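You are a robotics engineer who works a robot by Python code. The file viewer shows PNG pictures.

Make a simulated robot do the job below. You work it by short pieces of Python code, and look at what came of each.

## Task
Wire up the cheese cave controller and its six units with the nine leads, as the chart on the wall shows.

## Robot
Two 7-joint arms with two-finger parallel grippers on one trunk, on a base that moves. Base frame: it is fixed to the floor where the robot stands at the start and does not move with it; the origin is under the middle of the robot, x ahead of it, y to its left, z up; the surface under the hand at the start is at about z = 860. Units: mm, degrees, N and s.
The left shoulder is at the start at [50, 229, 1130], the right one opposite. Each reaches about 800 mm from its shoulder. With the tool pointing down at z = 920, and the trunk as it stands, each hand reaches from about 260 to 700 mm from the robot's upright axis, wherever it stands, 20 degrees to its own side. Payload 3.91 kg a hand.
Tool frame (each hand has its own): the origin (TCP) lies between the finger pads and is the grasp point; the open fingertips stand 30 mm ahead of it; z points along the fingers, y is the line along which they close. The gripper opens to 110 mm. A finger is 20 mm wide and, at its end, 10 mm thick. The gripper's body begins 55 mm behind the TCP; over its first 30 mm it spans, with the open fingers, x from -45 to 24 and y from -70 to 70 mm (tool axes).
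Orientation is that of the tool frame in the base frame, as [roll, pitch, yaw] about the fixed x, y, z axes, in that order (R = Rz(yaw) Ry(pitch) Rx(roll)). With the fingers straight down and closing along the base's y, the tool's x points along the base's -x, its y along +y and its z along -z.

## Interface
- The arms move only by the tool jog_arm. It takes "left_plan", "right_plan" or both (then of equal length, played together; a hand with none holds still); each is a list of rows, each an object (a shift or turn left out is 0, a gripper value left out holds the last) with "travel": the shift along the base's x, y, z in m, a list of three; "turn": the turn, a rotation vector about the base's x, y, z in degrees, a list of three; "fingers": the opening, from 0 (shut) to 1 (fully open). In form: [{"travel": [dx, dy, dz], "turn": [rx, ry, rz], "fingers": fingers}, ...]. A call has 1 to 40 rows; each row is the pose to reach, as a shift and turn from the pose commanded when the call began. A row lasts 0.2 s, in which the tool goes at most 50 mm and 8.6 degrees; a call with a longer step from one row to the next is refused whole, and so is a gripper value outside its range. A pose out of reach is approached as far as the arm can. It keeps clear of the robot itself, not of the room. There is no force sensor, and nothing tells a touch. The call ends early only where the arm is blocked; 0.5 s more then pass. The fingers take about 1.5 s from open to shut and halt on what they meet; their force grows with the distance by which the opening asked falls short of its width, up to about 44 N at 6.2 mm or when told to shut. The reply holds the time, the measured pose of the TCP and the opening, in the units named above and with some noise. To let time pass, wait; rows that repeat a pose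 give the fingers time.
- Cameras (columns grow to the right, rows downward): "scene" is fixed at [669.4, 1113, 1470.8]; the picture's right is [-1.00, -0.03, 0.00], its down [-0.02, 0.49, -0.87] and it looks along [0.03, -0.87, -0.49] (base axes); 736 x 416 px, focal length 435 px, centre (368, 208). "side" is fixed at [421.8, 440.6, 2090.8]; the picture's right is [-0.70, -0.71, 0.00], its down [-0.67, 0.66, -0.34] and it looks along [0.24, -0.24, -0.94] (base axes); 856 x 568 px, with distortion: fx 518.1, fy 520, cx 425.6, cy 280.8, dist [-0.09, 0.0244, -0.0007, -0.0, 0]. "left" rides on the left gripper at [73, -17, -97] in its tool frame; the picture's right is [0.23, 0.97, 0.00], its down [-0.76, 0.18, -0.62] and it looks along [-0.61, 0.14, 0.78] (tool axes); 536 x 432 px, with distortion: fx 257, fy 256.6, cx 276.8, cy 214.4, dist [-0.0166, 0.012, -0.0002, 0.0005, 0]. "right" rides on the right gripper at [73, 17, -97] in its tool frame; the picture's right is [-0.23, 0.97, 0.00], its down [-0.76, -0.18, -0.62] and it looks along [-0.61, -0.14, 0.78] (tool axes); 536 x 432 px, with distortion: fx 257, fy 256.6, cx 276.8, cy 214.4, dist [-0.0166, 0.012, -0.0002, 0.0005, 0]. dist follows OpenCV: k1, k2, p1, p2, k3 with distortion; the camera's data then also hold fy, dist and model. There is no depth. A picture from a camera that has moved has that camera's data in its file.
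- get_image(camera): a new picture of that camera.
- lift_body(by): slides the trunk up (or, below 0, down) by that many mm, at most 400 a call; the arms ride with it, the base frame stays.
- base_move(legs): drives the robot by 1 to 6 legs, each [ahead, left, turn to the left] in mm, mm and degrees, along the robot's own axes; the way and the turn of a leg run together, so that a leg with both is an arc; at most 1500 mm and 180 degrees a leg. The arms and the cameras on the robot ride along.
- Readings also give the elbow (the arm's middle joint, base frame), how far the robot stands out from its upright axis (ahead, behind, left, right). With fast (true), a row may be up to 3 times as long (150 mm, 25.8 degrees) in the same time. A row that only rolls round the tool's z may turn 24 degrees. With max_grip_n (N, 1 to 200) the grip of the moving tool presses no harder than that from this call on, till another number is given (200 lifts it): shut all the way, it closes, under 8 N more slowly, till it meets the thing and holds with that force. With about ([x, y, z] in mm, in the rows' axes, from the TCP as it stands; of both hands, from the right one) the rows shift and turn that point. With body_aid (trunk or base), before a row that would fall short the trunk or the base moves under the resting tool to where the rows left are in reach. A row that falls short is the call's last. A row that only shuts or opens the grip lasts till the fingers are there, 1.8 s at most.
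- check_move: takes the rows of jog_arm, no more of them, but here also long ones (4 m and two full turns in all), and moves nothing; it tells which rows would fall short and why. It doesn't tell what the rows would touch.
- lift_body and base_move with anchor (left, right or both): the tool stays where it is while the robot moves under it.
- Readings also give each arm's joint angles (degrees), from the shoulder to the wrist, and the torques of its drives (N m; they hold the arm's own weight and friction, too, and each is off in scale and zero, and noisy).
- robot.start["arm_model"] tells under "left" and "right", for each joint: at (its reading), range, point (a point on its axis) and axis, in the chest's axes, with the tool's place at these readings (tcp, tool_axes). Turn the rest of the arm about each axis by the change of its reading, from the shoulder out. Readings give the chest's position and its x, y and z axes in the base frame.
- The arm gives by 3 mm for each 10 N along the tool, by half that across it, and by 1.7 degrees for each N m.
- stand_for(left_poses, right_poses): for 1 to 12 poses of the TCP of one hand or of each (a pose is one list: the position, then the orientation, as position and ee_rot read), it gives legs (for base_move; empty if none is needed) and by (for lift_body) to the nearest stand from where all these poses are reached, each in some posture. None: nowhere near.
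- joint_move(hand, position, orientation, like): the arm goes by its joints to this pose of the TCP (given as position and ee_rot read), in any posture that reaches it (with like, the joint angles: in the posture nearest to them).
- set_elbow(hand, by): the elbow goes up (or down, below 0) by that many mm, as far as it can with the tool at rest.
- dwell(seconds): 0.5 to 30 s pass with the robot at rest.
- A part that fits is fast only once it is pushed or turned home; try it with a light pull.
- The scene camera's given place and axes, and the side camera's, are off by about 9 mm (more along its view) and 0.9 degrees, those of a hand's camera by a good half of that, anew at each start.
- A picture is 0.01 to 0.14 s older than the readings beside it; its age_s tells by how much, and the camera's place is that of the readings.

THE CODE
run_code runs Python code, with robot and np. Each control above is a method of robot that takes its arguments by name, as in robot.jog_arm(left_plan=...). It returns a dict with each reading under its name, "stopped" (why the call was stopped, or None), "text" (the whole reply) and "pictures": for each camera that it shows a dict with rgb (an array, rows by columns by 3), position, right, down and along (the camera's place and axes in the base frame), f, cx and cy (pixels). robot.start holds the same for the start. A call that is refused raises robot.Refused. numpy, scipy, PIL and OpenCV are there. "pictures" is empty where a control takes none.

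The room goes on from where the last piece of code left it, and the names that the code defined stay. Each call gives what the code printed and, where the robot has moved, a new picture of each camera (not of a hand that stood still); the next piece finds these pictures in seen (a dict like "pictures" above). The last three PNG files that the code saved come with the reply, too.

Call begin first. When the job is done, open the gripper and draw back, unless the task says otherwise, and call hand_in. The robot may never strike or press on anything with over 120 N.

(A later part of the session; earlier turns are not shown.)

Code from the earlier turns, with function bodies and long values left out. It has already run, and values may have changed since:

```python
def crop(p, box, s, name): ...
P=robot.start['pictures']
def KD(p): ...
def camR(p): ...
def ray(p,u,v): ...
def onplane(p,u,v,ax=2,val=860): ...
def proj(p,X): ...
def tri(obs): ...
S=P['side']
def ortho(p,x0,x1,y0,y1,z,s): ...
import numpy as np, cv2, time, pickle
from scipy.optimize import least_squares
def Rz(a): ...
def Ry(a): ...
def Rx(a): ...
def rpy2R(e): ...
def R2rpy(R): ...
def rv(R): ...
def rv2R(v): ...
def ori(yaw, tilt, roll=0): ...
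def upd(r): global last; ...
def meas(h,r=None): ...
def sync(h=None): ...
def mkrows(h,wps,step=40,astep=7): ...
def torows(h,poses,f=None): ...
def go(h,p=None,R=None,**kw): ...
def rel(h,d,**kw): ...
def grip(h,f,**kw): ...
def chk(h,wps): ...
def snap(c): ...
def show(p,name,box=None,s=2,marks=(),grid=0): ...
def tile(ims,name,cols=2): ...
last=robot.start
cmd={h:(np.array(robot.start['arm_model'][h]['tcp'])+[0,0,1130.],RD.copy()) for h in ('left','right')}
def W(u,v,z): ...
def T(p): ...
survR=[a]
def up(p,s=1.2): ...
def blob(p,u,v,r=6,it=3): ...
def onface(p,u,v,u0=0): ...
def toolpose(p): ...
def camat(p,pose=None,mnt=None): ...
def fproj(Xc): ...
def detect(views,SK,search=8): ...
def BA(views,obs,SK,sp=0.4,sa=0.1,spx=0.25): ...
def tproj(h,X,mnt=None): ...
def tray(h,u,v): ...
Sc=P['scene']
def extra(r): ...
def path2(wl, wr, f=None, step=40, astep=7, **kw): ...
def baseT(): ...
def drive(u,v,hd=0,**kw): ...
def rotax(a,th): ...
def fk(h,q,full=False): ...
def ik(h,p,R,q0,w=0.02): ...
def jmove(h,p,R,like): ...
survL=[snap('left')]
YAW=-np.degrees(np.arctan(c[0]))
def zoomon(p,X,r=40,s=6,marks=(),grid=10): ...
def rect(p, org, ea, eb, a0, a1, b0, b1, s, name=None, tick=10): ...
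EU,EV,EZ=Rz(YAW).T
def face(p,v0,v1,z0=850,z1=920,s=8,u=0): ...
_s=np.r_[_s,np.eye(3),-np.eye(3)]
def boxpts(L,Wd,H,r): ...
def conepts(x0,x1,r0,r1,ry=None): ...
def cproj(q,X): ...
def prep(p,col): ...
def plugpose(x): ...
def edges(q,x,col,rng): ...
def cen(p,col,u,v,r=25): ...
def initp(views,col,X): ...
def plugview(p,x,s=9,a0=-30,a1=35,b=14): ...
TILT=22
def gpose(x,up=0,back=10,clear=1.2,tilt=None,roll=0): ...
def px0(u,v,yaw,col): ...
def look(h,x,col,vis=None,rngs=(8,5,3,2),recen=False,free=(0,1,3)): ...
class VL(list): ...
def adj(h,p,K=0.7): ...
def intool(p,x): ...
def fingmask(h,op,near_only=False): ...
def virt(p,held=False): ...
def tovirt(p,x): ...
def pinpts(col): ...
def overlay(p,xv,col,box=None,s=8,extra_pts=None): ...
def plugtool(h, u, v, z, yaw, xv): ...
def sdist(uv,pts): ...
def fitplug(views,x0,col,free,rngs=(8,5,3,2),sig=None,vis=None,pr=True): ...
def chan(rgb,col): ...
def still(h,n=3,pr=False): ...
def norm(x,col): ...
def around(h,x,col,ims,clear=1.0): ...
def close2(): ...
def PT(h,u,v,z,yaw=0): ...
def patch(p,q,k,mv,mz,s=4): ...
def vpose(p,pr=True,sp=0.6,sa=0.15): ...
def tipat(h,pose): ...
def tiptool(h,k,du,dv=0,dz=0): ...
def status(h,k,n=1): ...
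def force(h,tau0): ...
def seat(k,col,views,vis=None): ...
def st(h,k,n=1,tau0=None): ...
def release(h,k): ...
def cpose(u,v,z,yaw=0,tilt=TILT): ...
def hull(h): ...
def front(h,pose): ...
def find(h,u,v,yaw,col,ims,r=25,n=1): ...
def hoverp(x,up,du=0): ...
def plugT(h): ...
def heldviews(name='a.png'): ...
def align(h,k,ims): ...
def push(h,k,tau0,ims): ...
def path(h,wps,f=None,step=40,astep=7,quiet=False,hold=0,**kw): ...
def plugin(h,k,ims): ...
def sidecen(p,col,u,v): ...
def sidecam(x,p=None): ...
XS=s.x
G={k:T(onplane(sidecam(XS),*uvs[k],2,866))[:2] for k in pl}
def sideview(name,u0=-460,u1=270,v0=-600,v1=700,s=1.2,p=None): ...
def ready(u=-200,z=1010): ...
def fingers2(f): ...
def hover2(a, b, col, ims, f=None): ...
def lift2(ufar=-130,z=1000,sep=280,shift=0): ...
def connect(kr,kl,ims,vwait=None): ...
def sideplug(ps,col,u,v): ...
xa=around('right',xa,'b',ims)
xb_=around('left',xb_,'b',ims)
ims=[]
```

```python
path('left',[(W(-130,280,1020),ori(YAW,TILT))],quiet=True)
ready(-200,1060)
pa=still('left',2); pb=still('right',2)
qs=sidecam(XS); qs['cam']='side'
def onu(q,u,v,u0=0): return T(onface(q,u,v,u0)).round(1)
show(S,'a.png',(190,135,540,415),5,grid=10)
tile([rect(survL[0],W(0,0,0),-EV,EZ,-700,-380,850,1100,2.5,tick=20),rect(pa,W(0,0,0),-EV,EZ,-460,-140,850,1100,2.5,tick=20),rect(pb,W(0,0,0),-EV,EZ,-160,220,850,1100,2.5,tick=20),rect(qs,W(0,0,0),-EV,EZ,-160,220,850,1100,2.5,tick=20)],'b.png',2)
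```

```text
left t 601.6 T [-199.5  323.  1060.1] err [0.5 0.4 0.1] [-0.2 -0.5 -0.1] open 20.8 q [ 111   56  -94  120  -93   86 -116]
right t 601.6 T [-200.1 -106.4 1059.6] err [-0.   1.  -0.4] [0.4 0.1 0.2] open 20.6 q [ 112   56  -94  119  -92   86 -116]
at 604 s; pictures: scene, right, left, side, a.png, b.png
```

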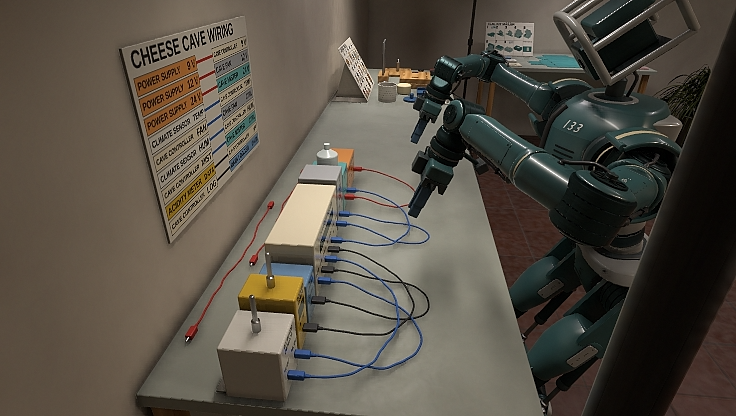

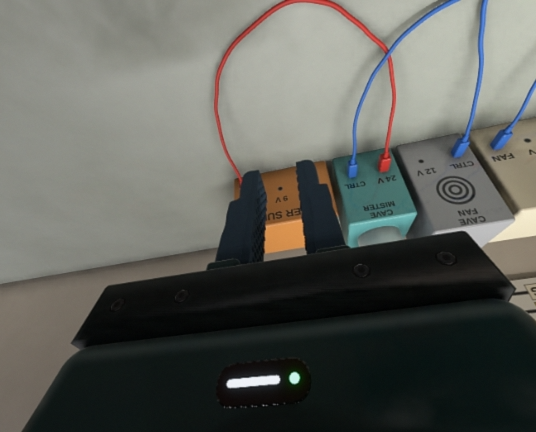

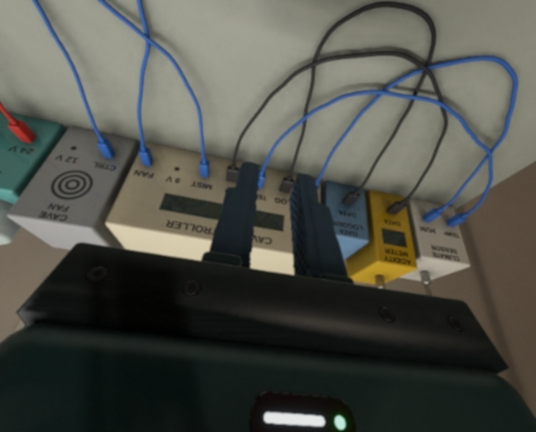

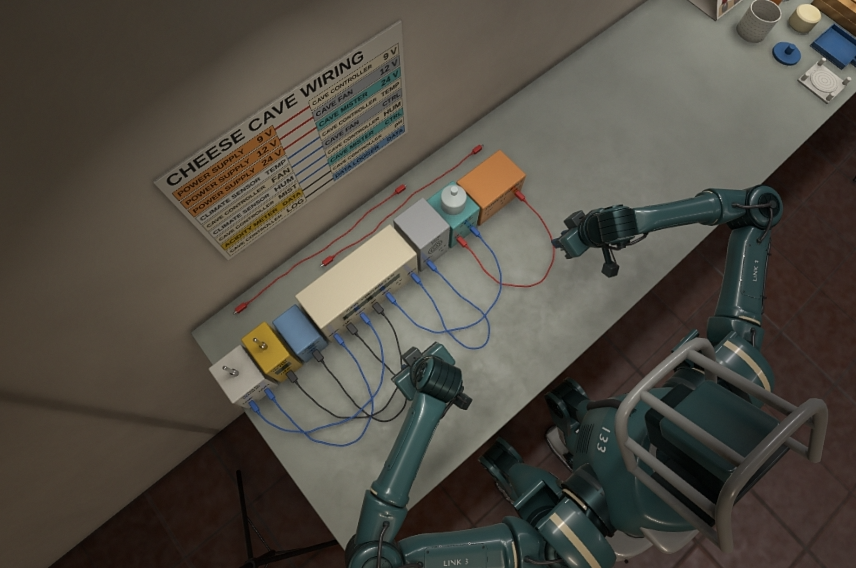

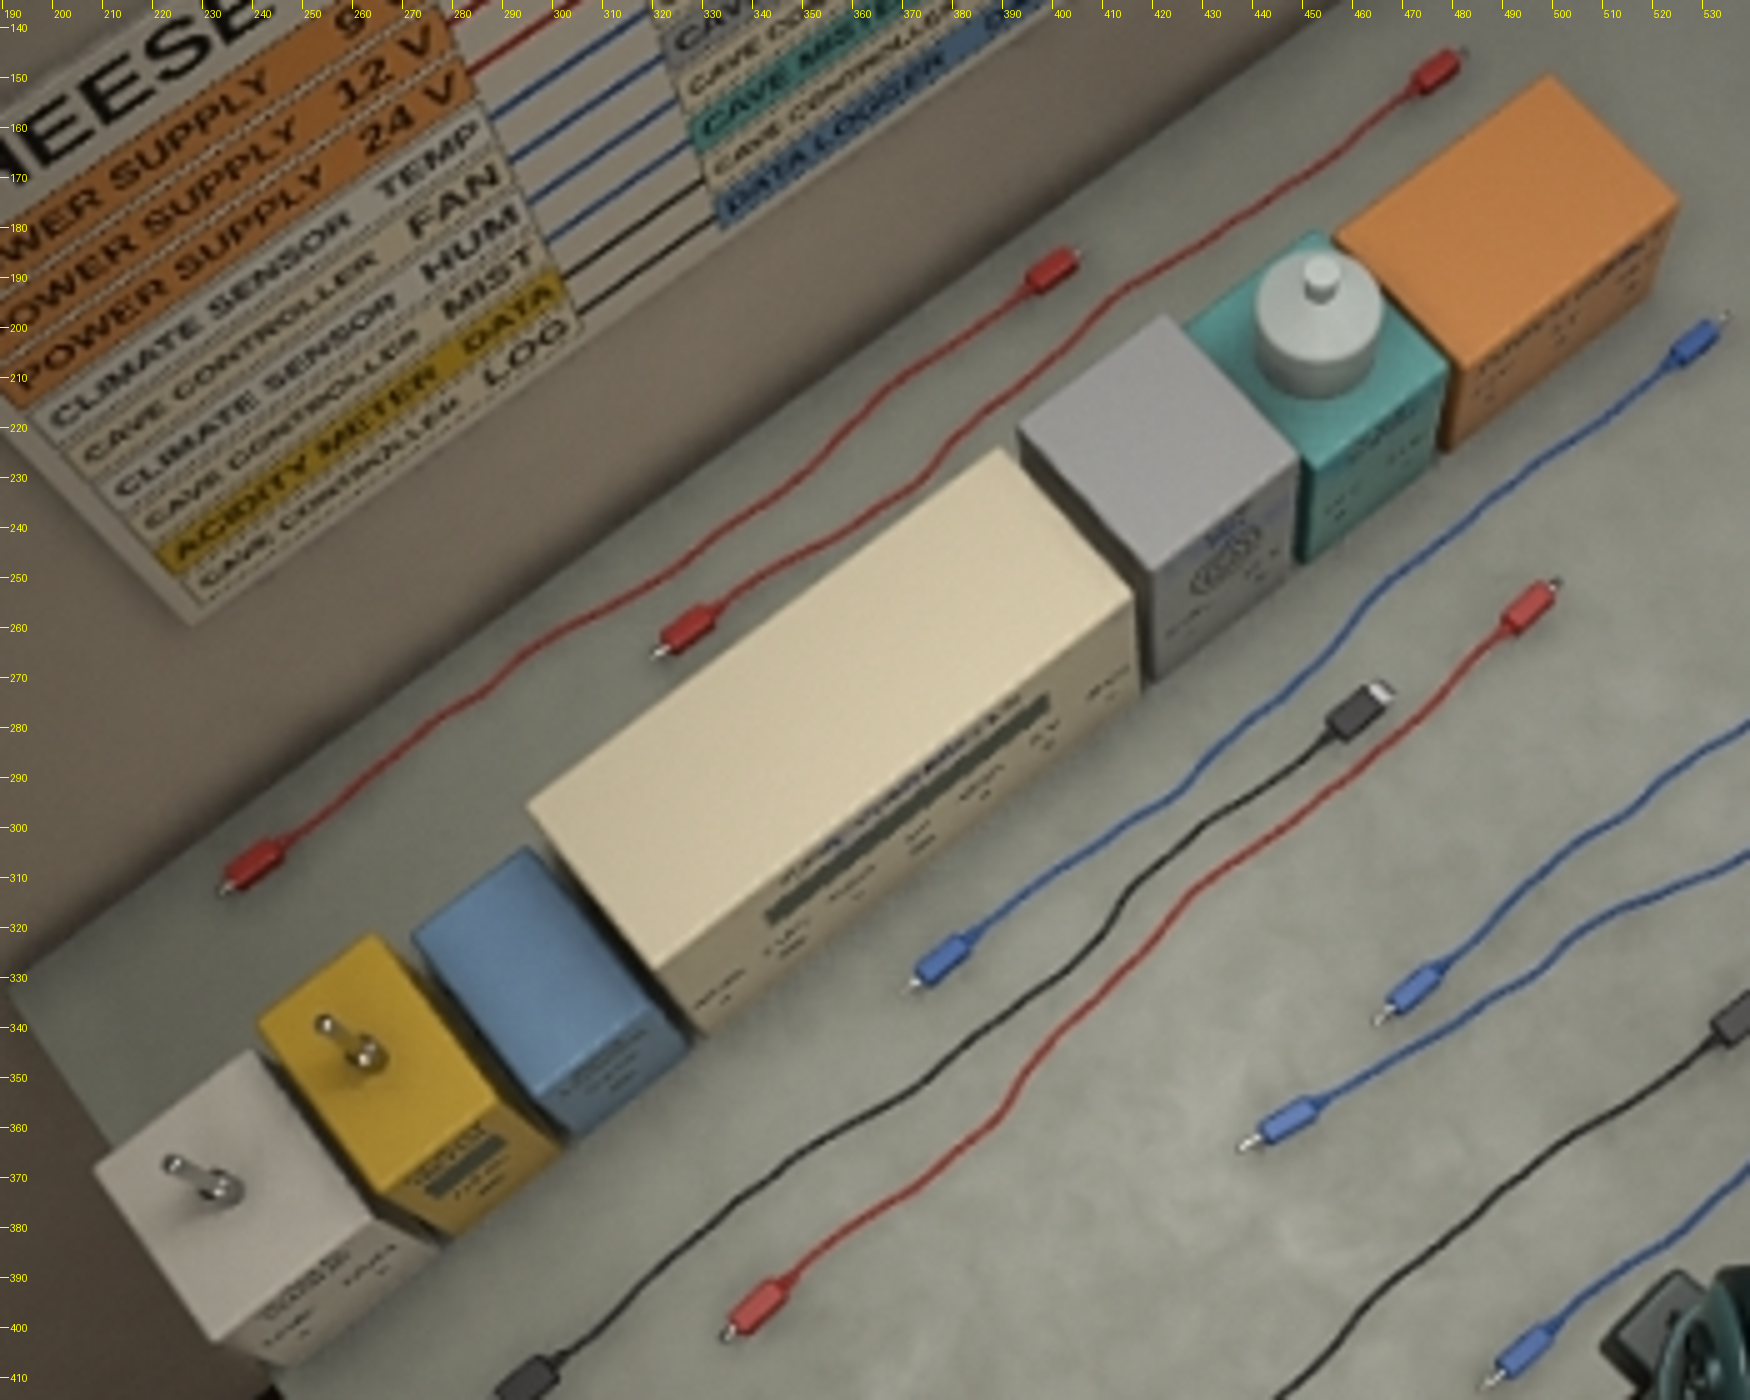

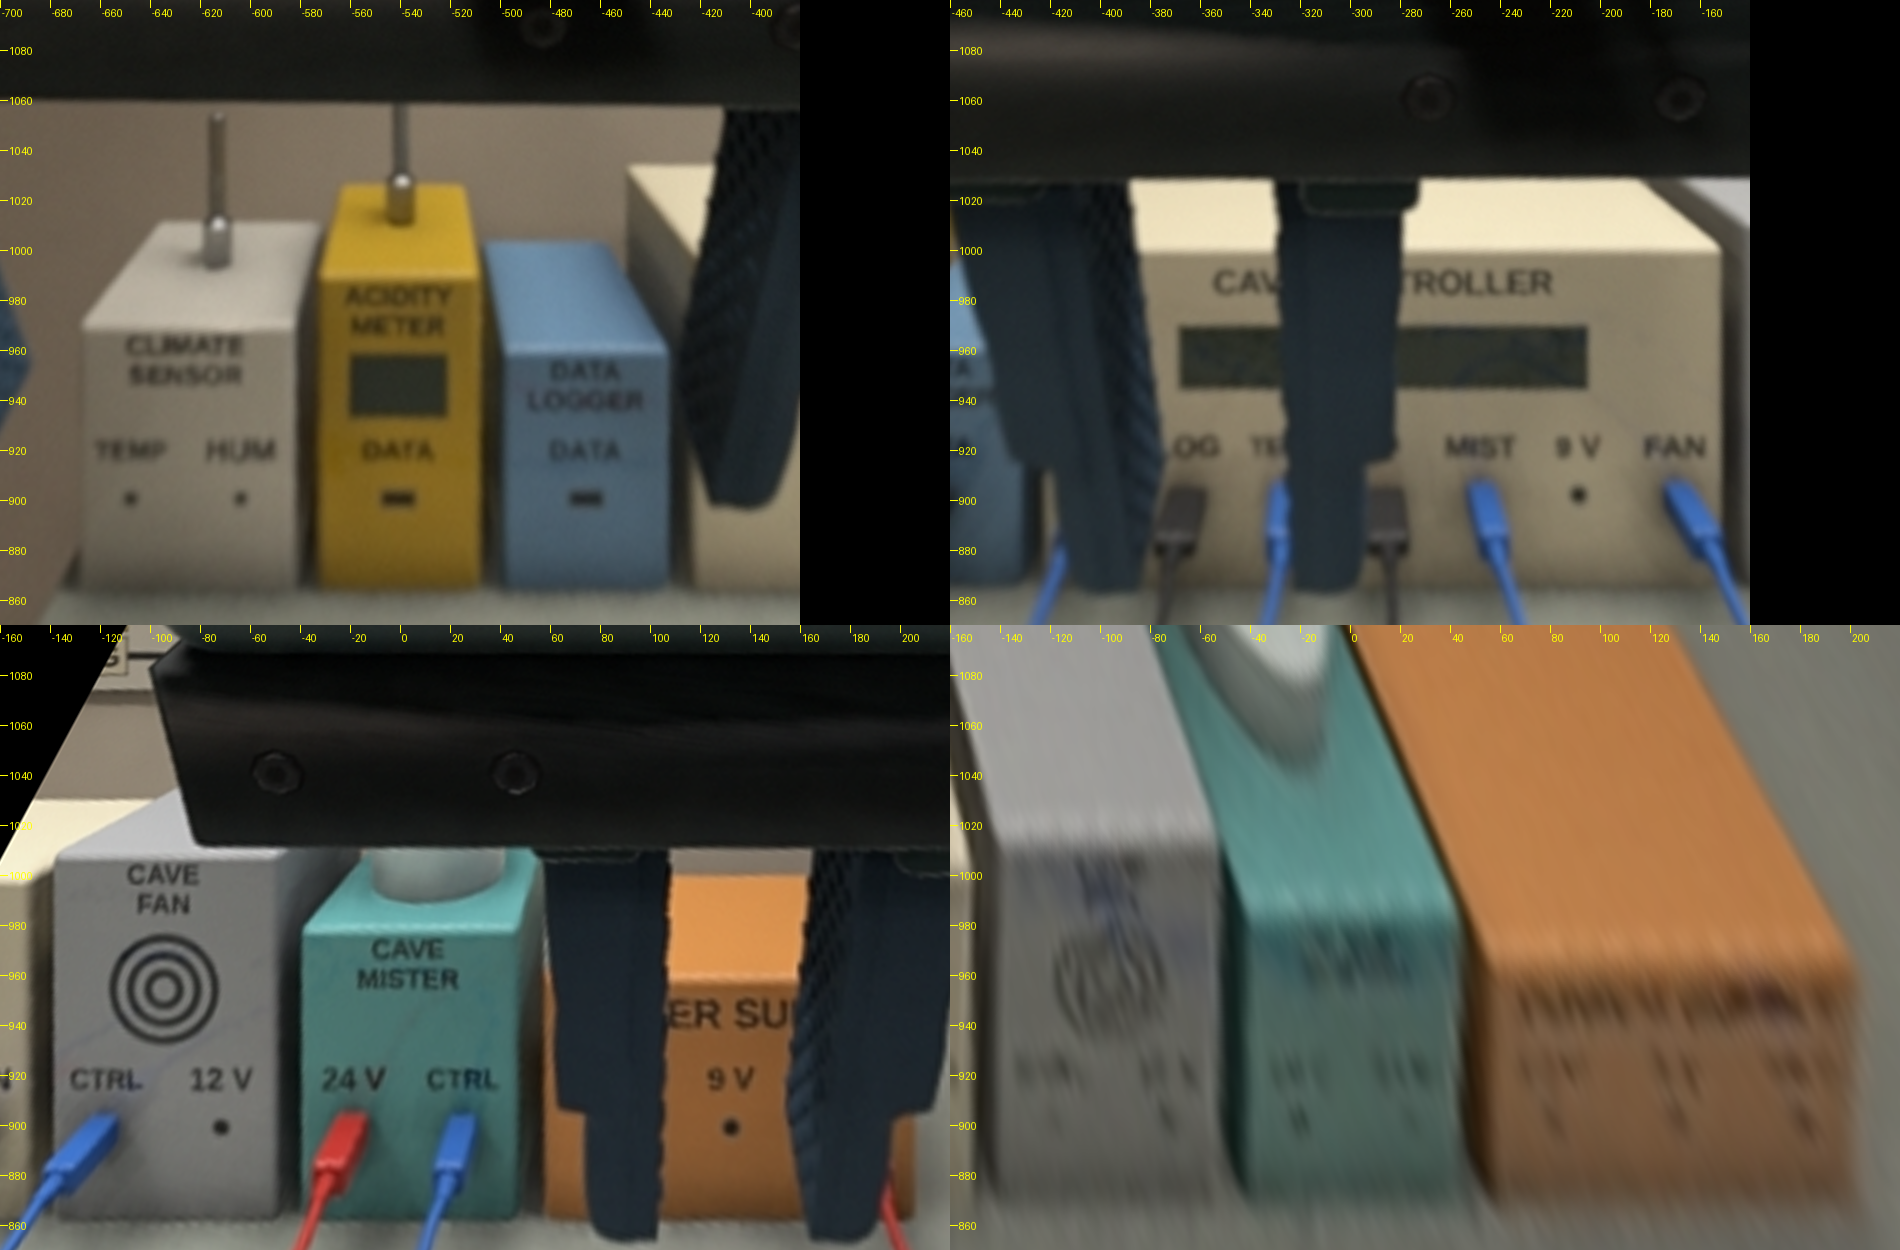

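```python
for n,uv,z in [('PS back R',(499.5,149),960),('PS back L',(456.5,181.5),960),('fan back R',(422,197),1010),('fan back L',(393,220),1010),('ctrl back R',(389.5,224),1000),('ctrl back L',(294.5,295.5),1000),('ctrl front L',(321,328),1000),('acid back R',(263.5,321),990),('clim back L',(208,368),970),('tbl corner',(191.5,333),860.5),('tbl back',(457,137),860.5),('tbl back',(320,236),860.5)]:
    print(n,T(onplane(qs,*uv,2,z)).round(1))
print('bottle top',onu(qs,454,189,50),'chart LL',onu(qs,228,259.5,246),'chart LR',onu(qs,407.5,133,246),'chart UR',onu(qs,401.5,20,246))
for uv in [(785,50),(760,20),(825,80),(805,100),(715,10)]: print('far thing',T(onplane(qs,*uv,2,870)).round())
# wall/table junction from the right hand's survey pictures
tile([rect(survR[i],W(0,0,860.5),-EV,EU,230,700,150,330,2,tick=20) for i in (0,1,2,3)],'a.png',2)
show(P['scene'],'b.png',(120,170,330,416),5,grid=10)
```

```text
PS back R [  98.9 -205.6  960. ]
PS back L [ 98.3 -58.7 960. ]
fan back R [  99.    51.8 1010. ]
fan back L [  96.4  141.3 1010. ]
ctrl back R [  97.9  151.4 1000. ]
ctrl back L [  98.4  422.5 1000. ]
ctrl front L [   0.3  420.7 1000. ]
acid back R [ 99.  510.3 990. ]
clim back L [ 98.8 669.1 970. ]
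tbl corner [245.  679.3 860.5]
tbl back [ 245.5 -195.9  860.5]
tbl back [247.8 277.5 860.5]
bottle top [  50.    -2.9 1051.5] chart LL [ 246.   488.9 1040.8] chart LR [ 246.   -25.5 1033.5] chart UR [ 246.   -28.7 1377.3]
far thing [ -169. -1207.   870.]
far thing [  -42. -1246.   870.]
far thing [ -320. -1210.   870.]
far thing [ -323. -1093.   870.]
far thing [   78. -1160.   870.]
at 604 s; pictures: a.png, b.png
```

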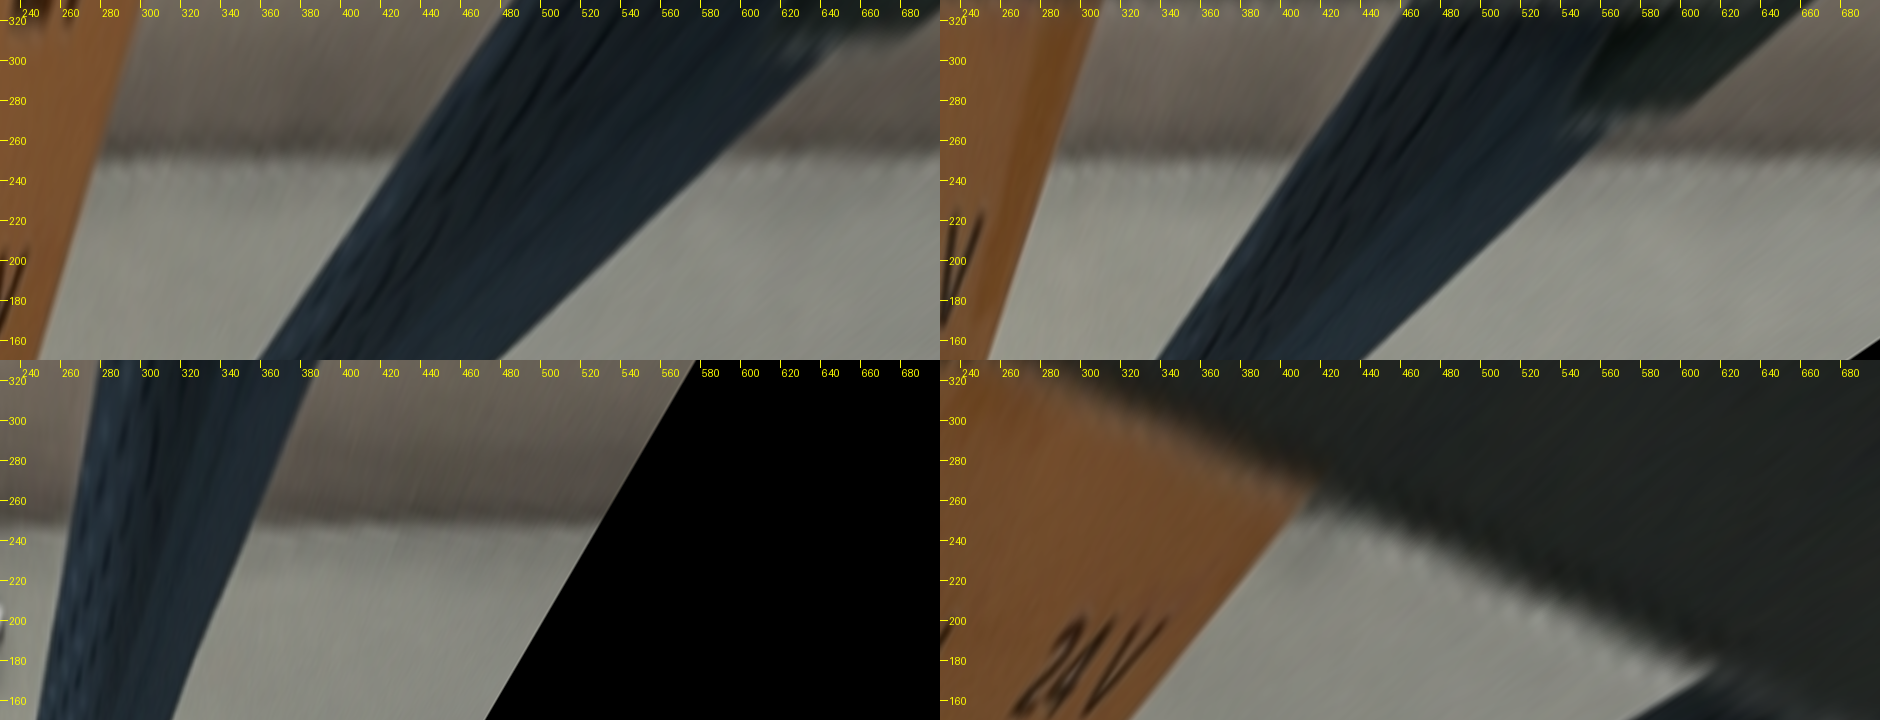

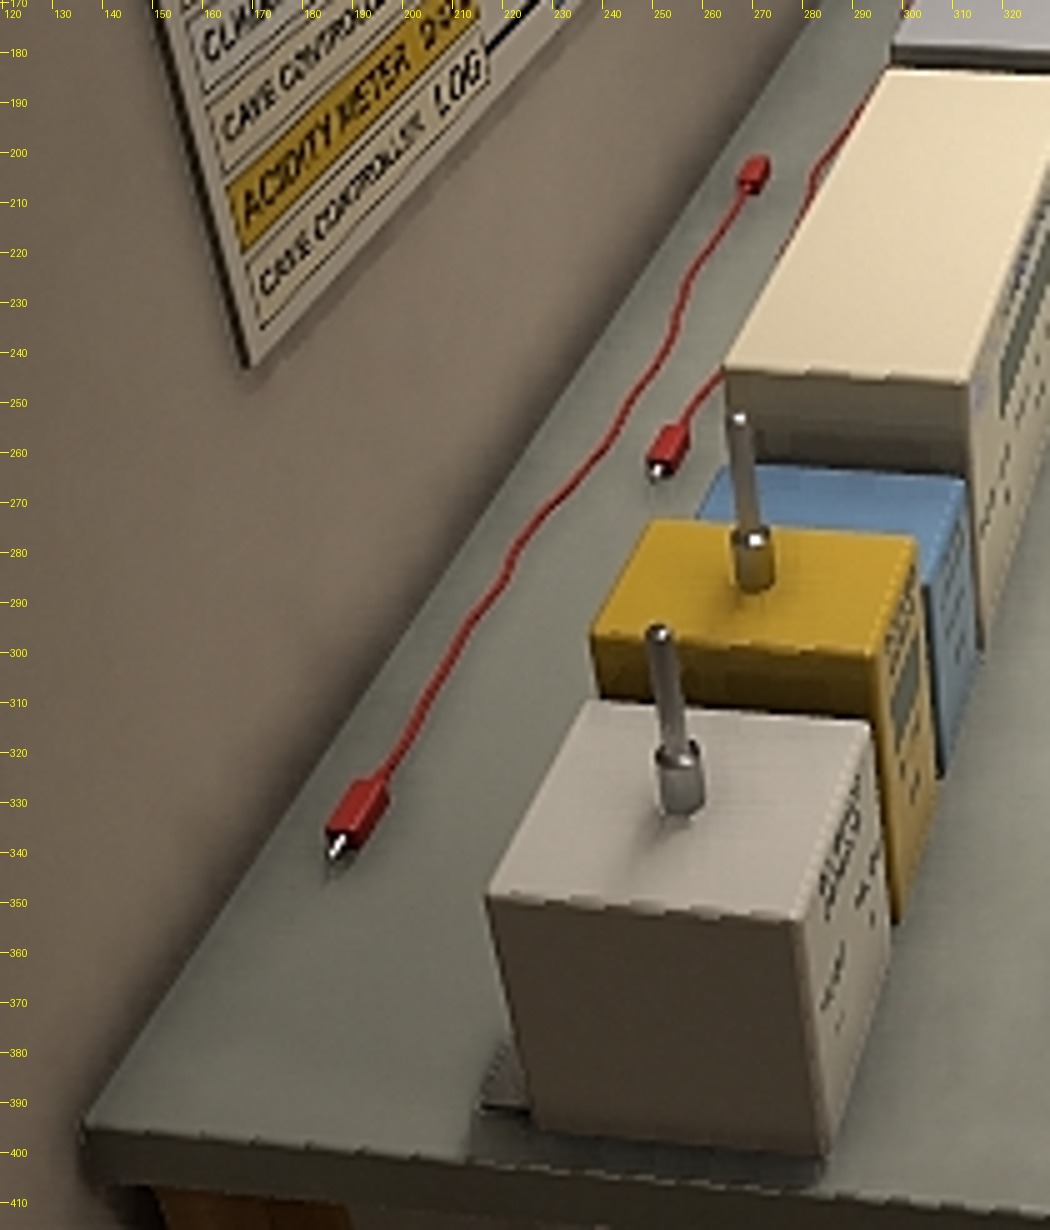

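```python
kp=[((218,545,866),(191,332)),((219,33,866),(270,204.5)),((178,303,866),(252.5,259.5)),((-76.5,585.5,865),(341,364)),((-289,545,865),(460,356)),((-117.7,481,866),(370,322)),((-42,311,866),(344.5,267)),((-363,220,866),(479.5,253)),((-365,-291,866),(462.5,169.5)),((-35.4,-201,866),(365,175)),((99,669,970),(216.5,349)),((0,669,970),(279.5,353.5)),((99,423,1000),(264,243)),((0,423,1000),(313.5,246)),((99,151,1000),(296.5,183))]
def scam(x):
    q=dict(Sc); R=rv2R(x[3:])@camR(Sc); q.update(position=Sc['position']+x[:3],right=R[:,0],down=R[:,1],along=R[:,2]); return q
s=least_squares(lambda x:np.r_[np.concatenate([proj(scam(x),W(*a))[0]-b for a,b in kp])/.7,x[:3]/9,x[3:]/.9],np.zeros(6),loss='soft_l1'); qc=scam(s.x); print(s.x,(s.fun[:-6]*.7).round(1))
print('chart LL',T(tri([(qs,228,259.5),(qc,169.7,243)])),'UL',T(tri([(qs,154,182),(qc,122.5,48)])),'UR',T(tri([(qs,401.5,20),(qc,245,16)])),'LR',T(tri([(qs,407.5,133),(qc,259,143)])))
print('table corner',T(onplane(qc,135.5,394.5,2,860.5)))
# wall foot on the floor
for uv in [(150,475),(60,545),(225,420)]: print('floor/wall',T(onplane(qs,*uv,2,0)))
show(S,'a.png',(0,330,300,568),4,grid=20)
```

```text
[-6.24 12.33  9.4   0.09  0.46 -0.35] [-0.   0.7 -0.  -0.1  0.7 -0.  -0.3 -0.8  0.4 -0.5 -0.4  0.5 -0.3  0.7  0.3  1.  -0.3 -0.5 -0.2  0.2 -0.3 -0.3  0.5  0.7 -0.1 -0.5 -0.2 -0.3  0.7 -0.3]
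chart LL [ 251.69  489.56 1031.56] UL [ 248.92  488.28 1372.31] UR [ 253.02  -35.14 1366.9 ] LR [ 249.79  -26.42 1031.44]
table corner [249.66 681.37 860.5 ]
floor/wall [ 291.54 1299.46    0.  ]
floor/wall [ 294.55 1719.22    0.  ]
floor/wall [278.08 945.76   0.  ]
at 604 s; pictures: a.png
```

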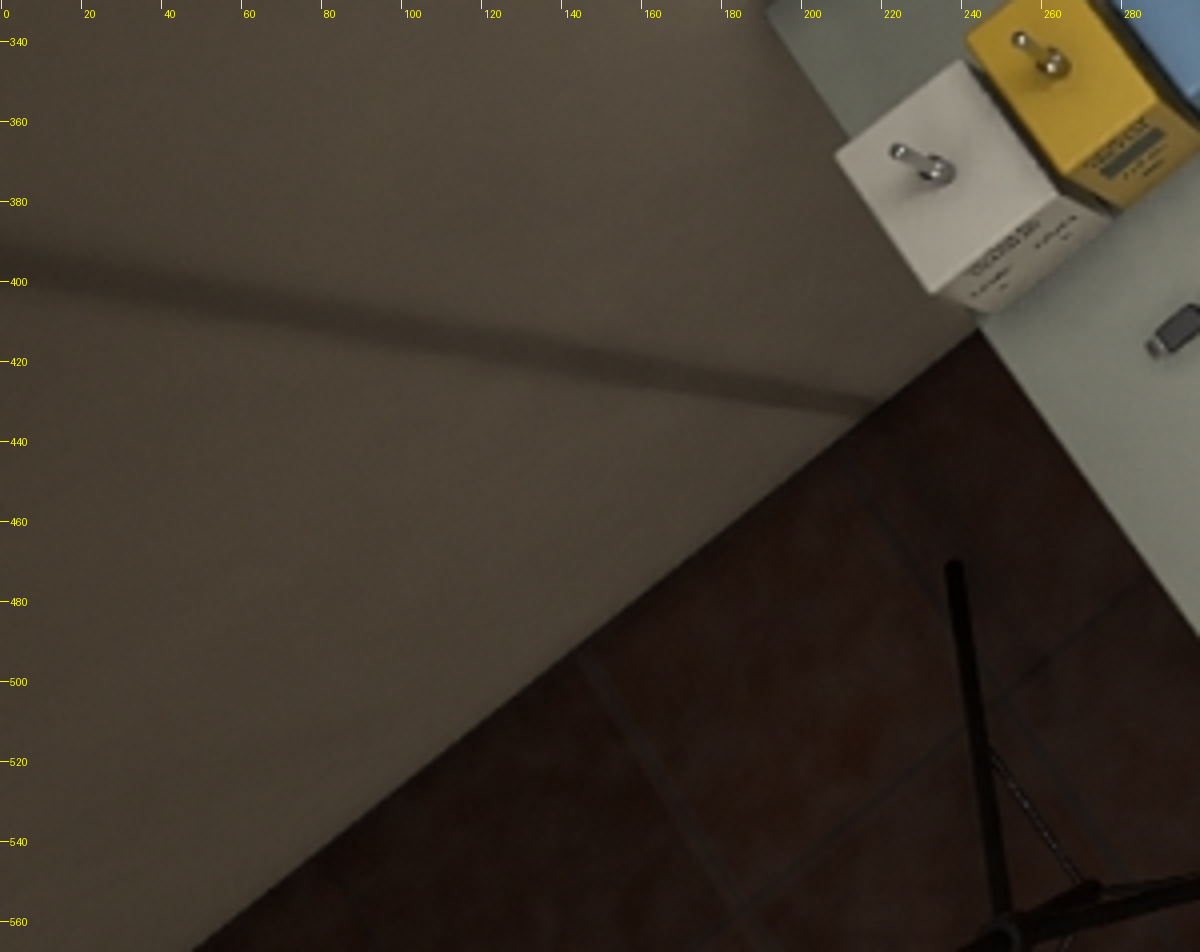

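```python
print(T(onplane(qs,243,412,2,0)),T(onplane(qs,48,567,2,0)))
BOX=[(-206,-57,960),(-47,40,980),(50,141,1010),(150,424,1000),(433,499,960),(509,573,990),(582,669,970)]
BOX=[np.array([[0,a,860],[100,b,z]],float) for a,b,z in BOX]+[np.array([[22,-31,980],[78,25,1055.]]),np.array([[44,535,990],[56,547,1070.]]),np.array([[44,620,970],[56,632,1050.]]),np.array([[100,-210,860],[118,672,866.]])]
def sbox(x0,x1,y0,y1,z0,z1,d=10):
    g=np.array(np.meshgrid(*[np.linspace(a,b,max(2,int(abs(b-a)/d)+1)) for a,b in((x0,x1),(y0,y1),(z0,z1))])).reshape(3,-1).T
    return g[np.isin(g[:,0],[x0,x1])|np.isin(g[:,1],[y0,y1])|np.isin(g[:,2],[z0,z1])]
def body(h):
    s=1 if h=='right' else -1
    return np.r_[sbox(-24,24,-59,59,-108,-55),sbox(-45,-24,-22,22,-110,-58),sbox(60,104,s*16-20,s*16+20,-134,-90),[(43*np.cos(a),43*np.sin(a),z) for a in np.arange(0,6.28,.3) for z in range(-160,-104,11)],_s[:150]*56+[0,0,-190]]
BODY={h:body(h) for h in cmd}
def fingp(w): return np.concatenate([np.r_[sbox(-10,10,s*w/2,s*(w/2+10),8,30),sbox(-10,10,s*w/2,s*(w/2+17),-55,8)] for s in(-1,1)])
def odist(X):
    dw=np.where(X[:,2]>1025,250,253)-X[:,0]
    db=np.min([np.linalg.norm(np.maximum(np.maximum(b[0]-X,X-b[1]),0),axis=1) for b in BOX],0)
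    return dw.min(),db.min()
def clear(h,pose,w=24):
    t,R=pose; X=T(t+BODY[h]@R.T); F=T(t+fingp(w)@R.T)
    a=odist(X); b=odist(F); return np.array([a[0],a[1],X[:,2].min()-860.5,b[0],F[:,2].min()-860.5]).round(1)
def lowpose(u,v,R,w,cl=1.2):
    F=fingp(w)@R.T; tip=R@[0,0,30]; 
    # the mean of the low corners lies over (u,v)
    lo=np.array([R@[x,0,30] for x in(-10,10)]); wt=np.exp(-(lo[:,2]-lo[:,2].min())/6); c=(lo*wt[:,None]).sum(0)/wt.sum()
    t=W(u,v,0)-c; t[2]=860.5+cl-F[:,2].min(); return t,R
for name,(u,v) in dict(r2a=(178,-208),r1a=(219,33),r1b=(218,545)).items():
    out=[]
    for base_yaw in (-90,90):
      for ps_ in range(-35,36,5):
        for ti in range(-50,31,10):
          for ro in (-12,-8,-4,0,4,8,12):
            R=ori(YAW+base_yaw+ps_,ti,ro); c=clear('right',lowpose(u,v,R,22),22); out.append((min(c[:4]),base_yaw,ps_,ti,ro,*c))
    out=np.array(out); out=out[np.argsort(-out[:,0])]
    print(name); print(out[:5]); print(out[(abs(out[:,2])<=20)&(abs(out[:,4])<=8)][:3])
```

```text
[257.76 871.     0.  ] [ 255.32 1795.02    0.  ]
r2a
[[ 30.5 -90.  -10.  -50.    8.   36.   33.5  30.5  52.4   1.2]
 [ 30.2 -90.  -10.  -50.    4.   30.2  35.   30.8  50.3   1.2]
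 [ 30.1 -90.  -10.  -50.   12.   40.   32.7  30.1  53.8   1.2]
 [ 30.1 -90.   -5.  -50.   12.   32.9  39.6  30.1  52.    1.2]
 [ 29.4 -90.  -15.  -50.    0.   29.4  30.9  31.   49.2   1.2]]
[[ 30.5 -90.  -10.  -50.    8.   36.   33.5  30.5  52.4   1.2]
 [ 30.2 -90.  -10.  -50.    4.   30.2  35.   30.8  50.3   1.2]
 [ 29.4 -90.  -15.  -50.    0.   29.4  30.9  31.   49.2   1.2]]
r1a
[[  6.8 -90.  -20.  -40.   12.    6.8  11.6  44.9  12.3   1.2]
 [  6.6 -90.  -25.  -50.    8.    9.8   6.6  30.5  11.9   1.2]
 [  6.5 -90.  -20.  -50.   12.   10.4   6.5  30.1  13.4   1.2]
 [  6.5 -90.  -35.  -50.   -4.    6.5   8.8  30.8   9.2   1.2]
 [  6.4  90.   30.  -30.  -12.    8.    6.4  58.4  10.5   1.2]]
[[  4.6 -90.  -20.  -50.    8.    4.6  12.6  30.5  12.2   1.2]
 [  0.6  90.   20.  -40.   -8.    0.6   3.1  45.5  11.3   1.2]
 [  0.6 -90.  -20.  -40.    8.    0.6  17.1  45.5  11.3   1.2]]
r1b
[[  7.8  90.   20.  -40.  -12.    7.8  10.6  44.9  13.3   1.2]
 [  7.6  90.   35.  -50.    4.    7.6   7.8  30.8  10.2   1.2]
 [  7.5 -90.   30.   30.   12.    9.    7.5  58.5  11.5   1.2]
 [  7.5  90.   30.  -30.  -12.    9.    7.5  58.4  11.5   1.2]
 [  6.7  90.   15.  -50.  -12.    6.7  12.4  30.1  14.9   1.2]]
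[[  5.6  90.   20.  -50.   -8.    5.6  12.4  30.5  13.2   1.2]
 [  1.6 -90.  -20.  -40.    8.    1.6  10.2  45.5  12.3   1.2]
 [  1.6  90.   20.  -40.   -8.    1.6  16.1  45.5  12.3   1.2]]
at 604 s; pictures: none, as the robot has not moved
```

```python
print([T(onplane(qs,*uv,2,0)).round() for uv in [(856,568),(856,300),(700,568),(856,150)]])
def chestpose(ub,vb,hd,z=1130): return W(ub,vb,z),Rz(YAW+hd)
def armcheck(h,pose,ch,q0,pr=True):
    c,C=ch; q,e=ik(h,C.T@(pose[0]-c),C.T@pose[1],np.array(q0,float)); pts=T(fk(h,q,True)[2]@C.T+c)
    fa=np.linspace(pts[3],pts[5],16); d=odist(fa)
    if pr: print('q',q.round(),'err',round(e,1),'elbow',pts[3].round(),'wrist',pts[5].round(),'forearm clear',round(d[1]-45))
    return q
R2=ori(YAW-100,-45,6); R1=ori(YAW-112,-45,10)
g2=lowpose(178,-208,R2,28); g1=lowpose(219,33,R1,28); print(clear('right',g2,28),clear('right',g1,28))
for ub in(-650,-620):
  for vb in(-500,-400,-300):
    print(ub,vb); armcheck('right',g2,chestpose(ub,vb,90),[90,100,-90,50,-90,90,-20]); armcheck('right',g1,chestpose(ub,vb+200,90),[90,100,-90,50,-90,90,-20])
```

```text
[array([-1721.,  -552.,     0.]), array([-1089., -1446.,     0.]), array([-1312.,   -99.,     0.]), array([ -643., -2125.,     0.])]
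[32.2 27.5 38.7 48.   1.2] [ 7.5 10.5 38.5  9.3  1.2]
-650 -500
q [ 136.  109. -129.   48.  -69.   53.  -62.] err 0.0 elbow [-123. -502. 1058.] wrist [ 135. -353. 1026.] forearm clear 120
q [  77.   91. -110.   39.  -28.   32.  -62.] err 0.1 elbow [-111. -237. 1120.] wrist [ 137.  -95. 1026.] forearm clear 30
-650 -400
q [ 129.  121. -109.   52.  -77.   63.  -68.] err 0.0 elbow [-146. -458. 1034.] wrist [ 135. -353. 1026.] forearm clear 120
q [ 128.  114. -119.   50.  -78.   47.  -54.] err 0.0 elbow [-130. -230. 1055.] wrist [ 137.  -95. 1026.] forearm clear 25
-650 -300
q [126. 128. -96.  47. -79.  73. -78.] err 0.0 elbow [-163. -389. 1027.] wrist [ 135. -353. 1026.] forearm clear 119
q [ 126.  124. -104.   50.  -82.   57.  -64.] err 0.0 elbow [-153. -174. 1033.] wrist [ 137.  -95. 1026.] forearm clear 22
-620 -500
q [ 126.  114. -121.   61.  -73.   49.  -54.] err 0.0 elbow [-102. -535. 1055.] wrist [ 135. -353. 1026.] forearm clear 120
q [ 103.  100. -123.   55.  -60.   29.  -42.] err 0.0 elbow [ -83. -282. 1111.] wrist [ 137.  -95. 1026.] forearm clear 30
-620 -400
q [ 125.  127. -107.   65.  -79.   60.  -61.] err 0.0 elbow [-133. -488. 1025.] wrist [ 135. -353. 1026.] forearm clear 120
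q [ 121.  119. -115.   63.  -83.   44.  -44.] err 0.0 elbow [-112. -262. 1053.] wrist [ 137.  -95. 1026.] forearm clear 25
-620 -300
q [124. 135. -96.  61. -80.  71. -72.] err 0.0 elbow [-158. -419. 1014.] wrist [ 135. -353. 1026.] forearm clear 120
q [ 123.  131. -103.   63.  -85.   55.  -56.] err 0.0 elbow [-143. -205. 1026.] wrist [ 137.  -95. 1026.] forearm clear 21
at 604 s; pictures: none, as the robot has not moved
```

```python
bv=baseT()[1]
path2([(W(-250,bv+200,1080),ori(YAW,15))],[(W(-220,bv-230,1080),ori(YAW,15))])
drive(-800,108); drive(-800,-480); drive(-800,-480,90)
print(T(cmd['right'][0]),T(cmd['left'][0]))
wp=[(W(-420,-170,1080),ori(YAW+30,10)),(W(-280,-330,1080),ori(YAW-40,0)),(W(-200,-330,1060),ori(YAW-100,-25))]
chk('right',wp); path('right',wp); print(T(last['right_elbow']),last['stands out'])
```

```text
left t 604.6 T [-251.3  308.4 1079.4] err [-1.2  0.9 -0.6] [-0.1 -0.1  0.3] open 20.8 q [ 115   55  -92  123  -81   92 -112]
right t 604.6 T [-221.  -122.6 1080.5] err [-1.  -0.2  0.5] [0.2 0.1 0.2] open 20.6 q [ 114   57  -92  117  -83   92 -121]
base [-799.93  106.61    0.21] None chest z 1132.3
base [-803.8  -480.16    0.01] None chest z 1130.3
base [-800.04 -482.29   89.81] None chest z 1131.4
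[-566.38  -54.59 1080.9 ] [-997.71  -82.31 1078.4 ]
right hand would fall short: row 4, 5, 6, 7, 8, 9 (row 4: joint 6 at its end (1 is at the shoulder); short by 48.0 mm and 16.0 degrees; another posture of the arm reaches the last pose; with body_aid the robot looks for a place from which the rows are in reach)
   >> right hand out of reach, approached as far as the arm can: row 11 (row 11: joint 6 at its end (1 is at the shoulder); short by 16.0 mm and 5.0 degrees)
STOPPED/SHORT None right [-405.24 -185.53 1080.1 ] err [-194.09  159.14   20.1 ] [-27.06 -30.62 118.1 ] [119.1, 89.5, -88.7, 128.3, -79.3, 115.2, -73.5]
Traceback (most recent call last):
  File "code62", line 7, in <module>
    chk('right',wp); path('right',wp); print(T(last['right_elbow']),last['stands out'])
                     ~~~~^^^^^^^^^^^^
  File "code43", line 35, in path
    print('STOPPED/SHORT',r['stopped'],h,T(p),'err',e,ea,r[h+'_joint angles']); sync(h); raise RuntimeError('stopped')
                                                                                         ^^^^^^^^^^^^^^^^^^^^^^^^^^^^^
RuntimeError: stopped
at 619 s; pictures: scene, right, left, side
```

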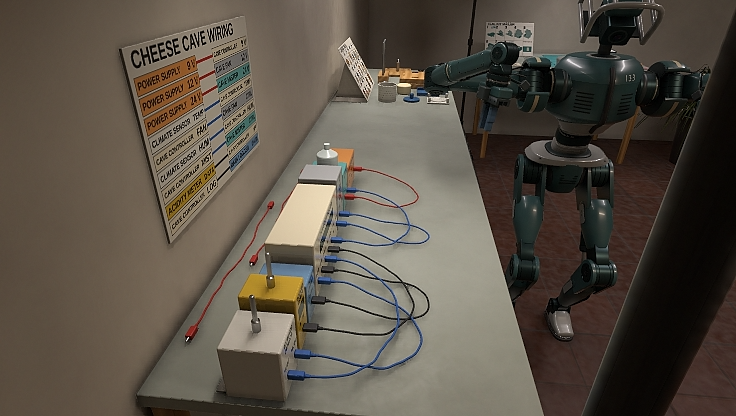

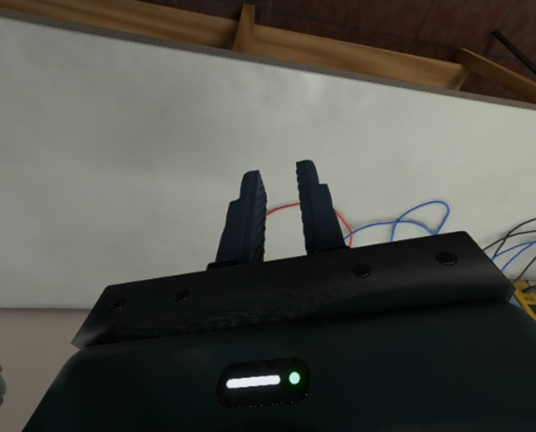

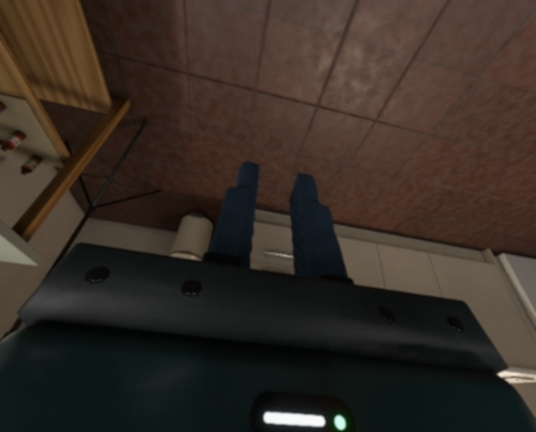

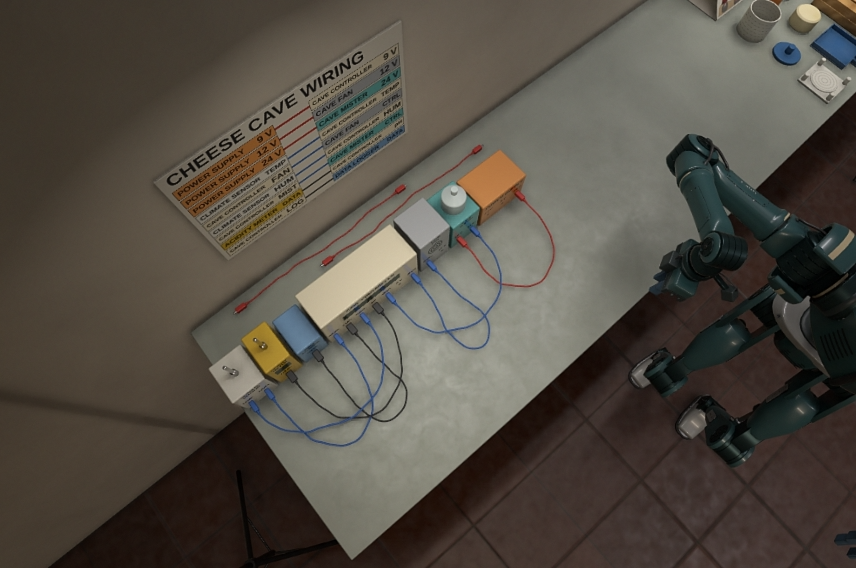

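```python
def safe(h,wp,w=28,minc=5,**kw):
    poses=mkrows(h,wp,10,2); C=np.array([clear(h,p,w) for p in poses]); print('min clear (wall, units, table, finger-wall, finger-table)',C.min(0))
    if C[:,:4].min()<minc: raise RuntimeError('too near')
    r=robot.check_move(**{h+'_plan':torows(h,mkrows(h,wp,100,15))})
    if 'every row' not in r['text']: print(r['text']); raise RuntimeError('reach')
    r=path(h,wp,**kw); print('   elbow',T(r[h+'_elbow']).round(),'chest z',r['chest position'][2]); return r
safe('right',[(W(-330,-230,1010),ori(YAW+30,15)),(W(-180,-330,1000),ori(YAW-40,0)),(W(-120,-330,1000),ori(YAW-100,-35))])
drive(-720,-480,90); print(last['stands out'])
```

```text
min clear (wall, units, table, finger-wall, finger-table) [314.  176.3 161.2 340.3 106. ]
right t 624.2 T [-118.6 -330.2 1000.4] err [ 1.4 -0.3  0.4] open 20.6 q [105 138 -86  98 -81  75 -32]
   elbow [-347. -641. 1083.] chest z 1136.1
base [-720.1  -478.51   90.01] None chest z 1135.9
[425.0, 295.0, 531.0, 731.0]
at 626 s; pictures: scene, right, left, side
```

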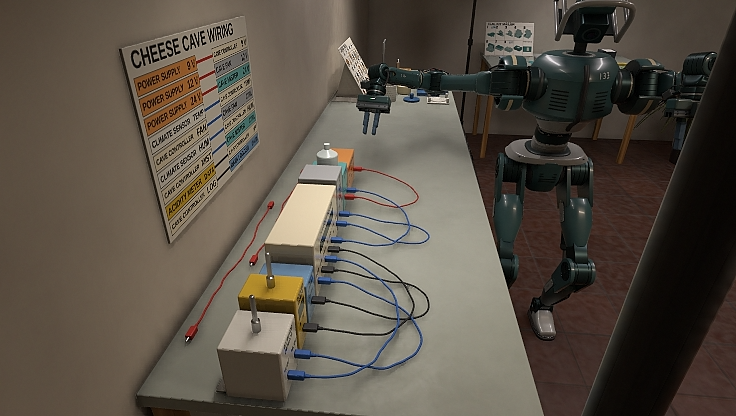

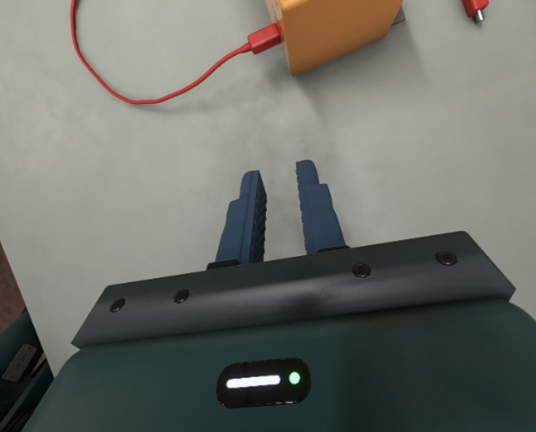

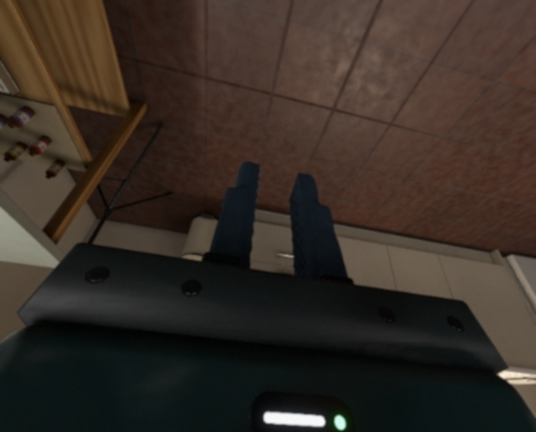

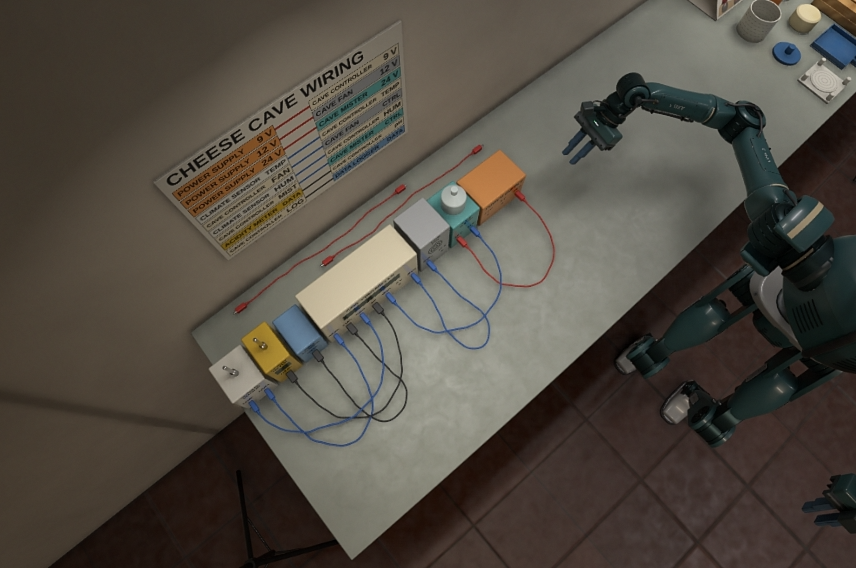

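```python
drive(-650,-480,90); grip('right',30)
def off(pose,du=0,dv=0,dz=0): return pose[0]+EU*du+EV*dv+EZ*dz,pose[1]
safe('right',[off(g2,-10,-70,80),off(g2,0,-15,45)])
ims=VL(); x=find('right',178,-208,-90,'r',ims,n=2); tile(ims,'a.png')
```

```text
base [-646.65 -479.23   89.81] None chest z 1136.1
right opening 29.8 None
min clear (wall, units, table, finger-wall, finger-table) [32.2 50.1 83.7 48.  46.2]
right t 629.7 T [ 173.1 -238.6  937.7] err [ 0.5 -1.   0.4] open 29.8 q [ 123  113 -110   54  -72   58  -59]
   elbow [-125. -515. 1069.] chest z 1135.5
fit [ 176.17 -207.36  866.7 ] yaw -89.0 [0. 0.]  n [51] medres 0.36
at 631 s; pictures: scene, right, left, side, a.png
```

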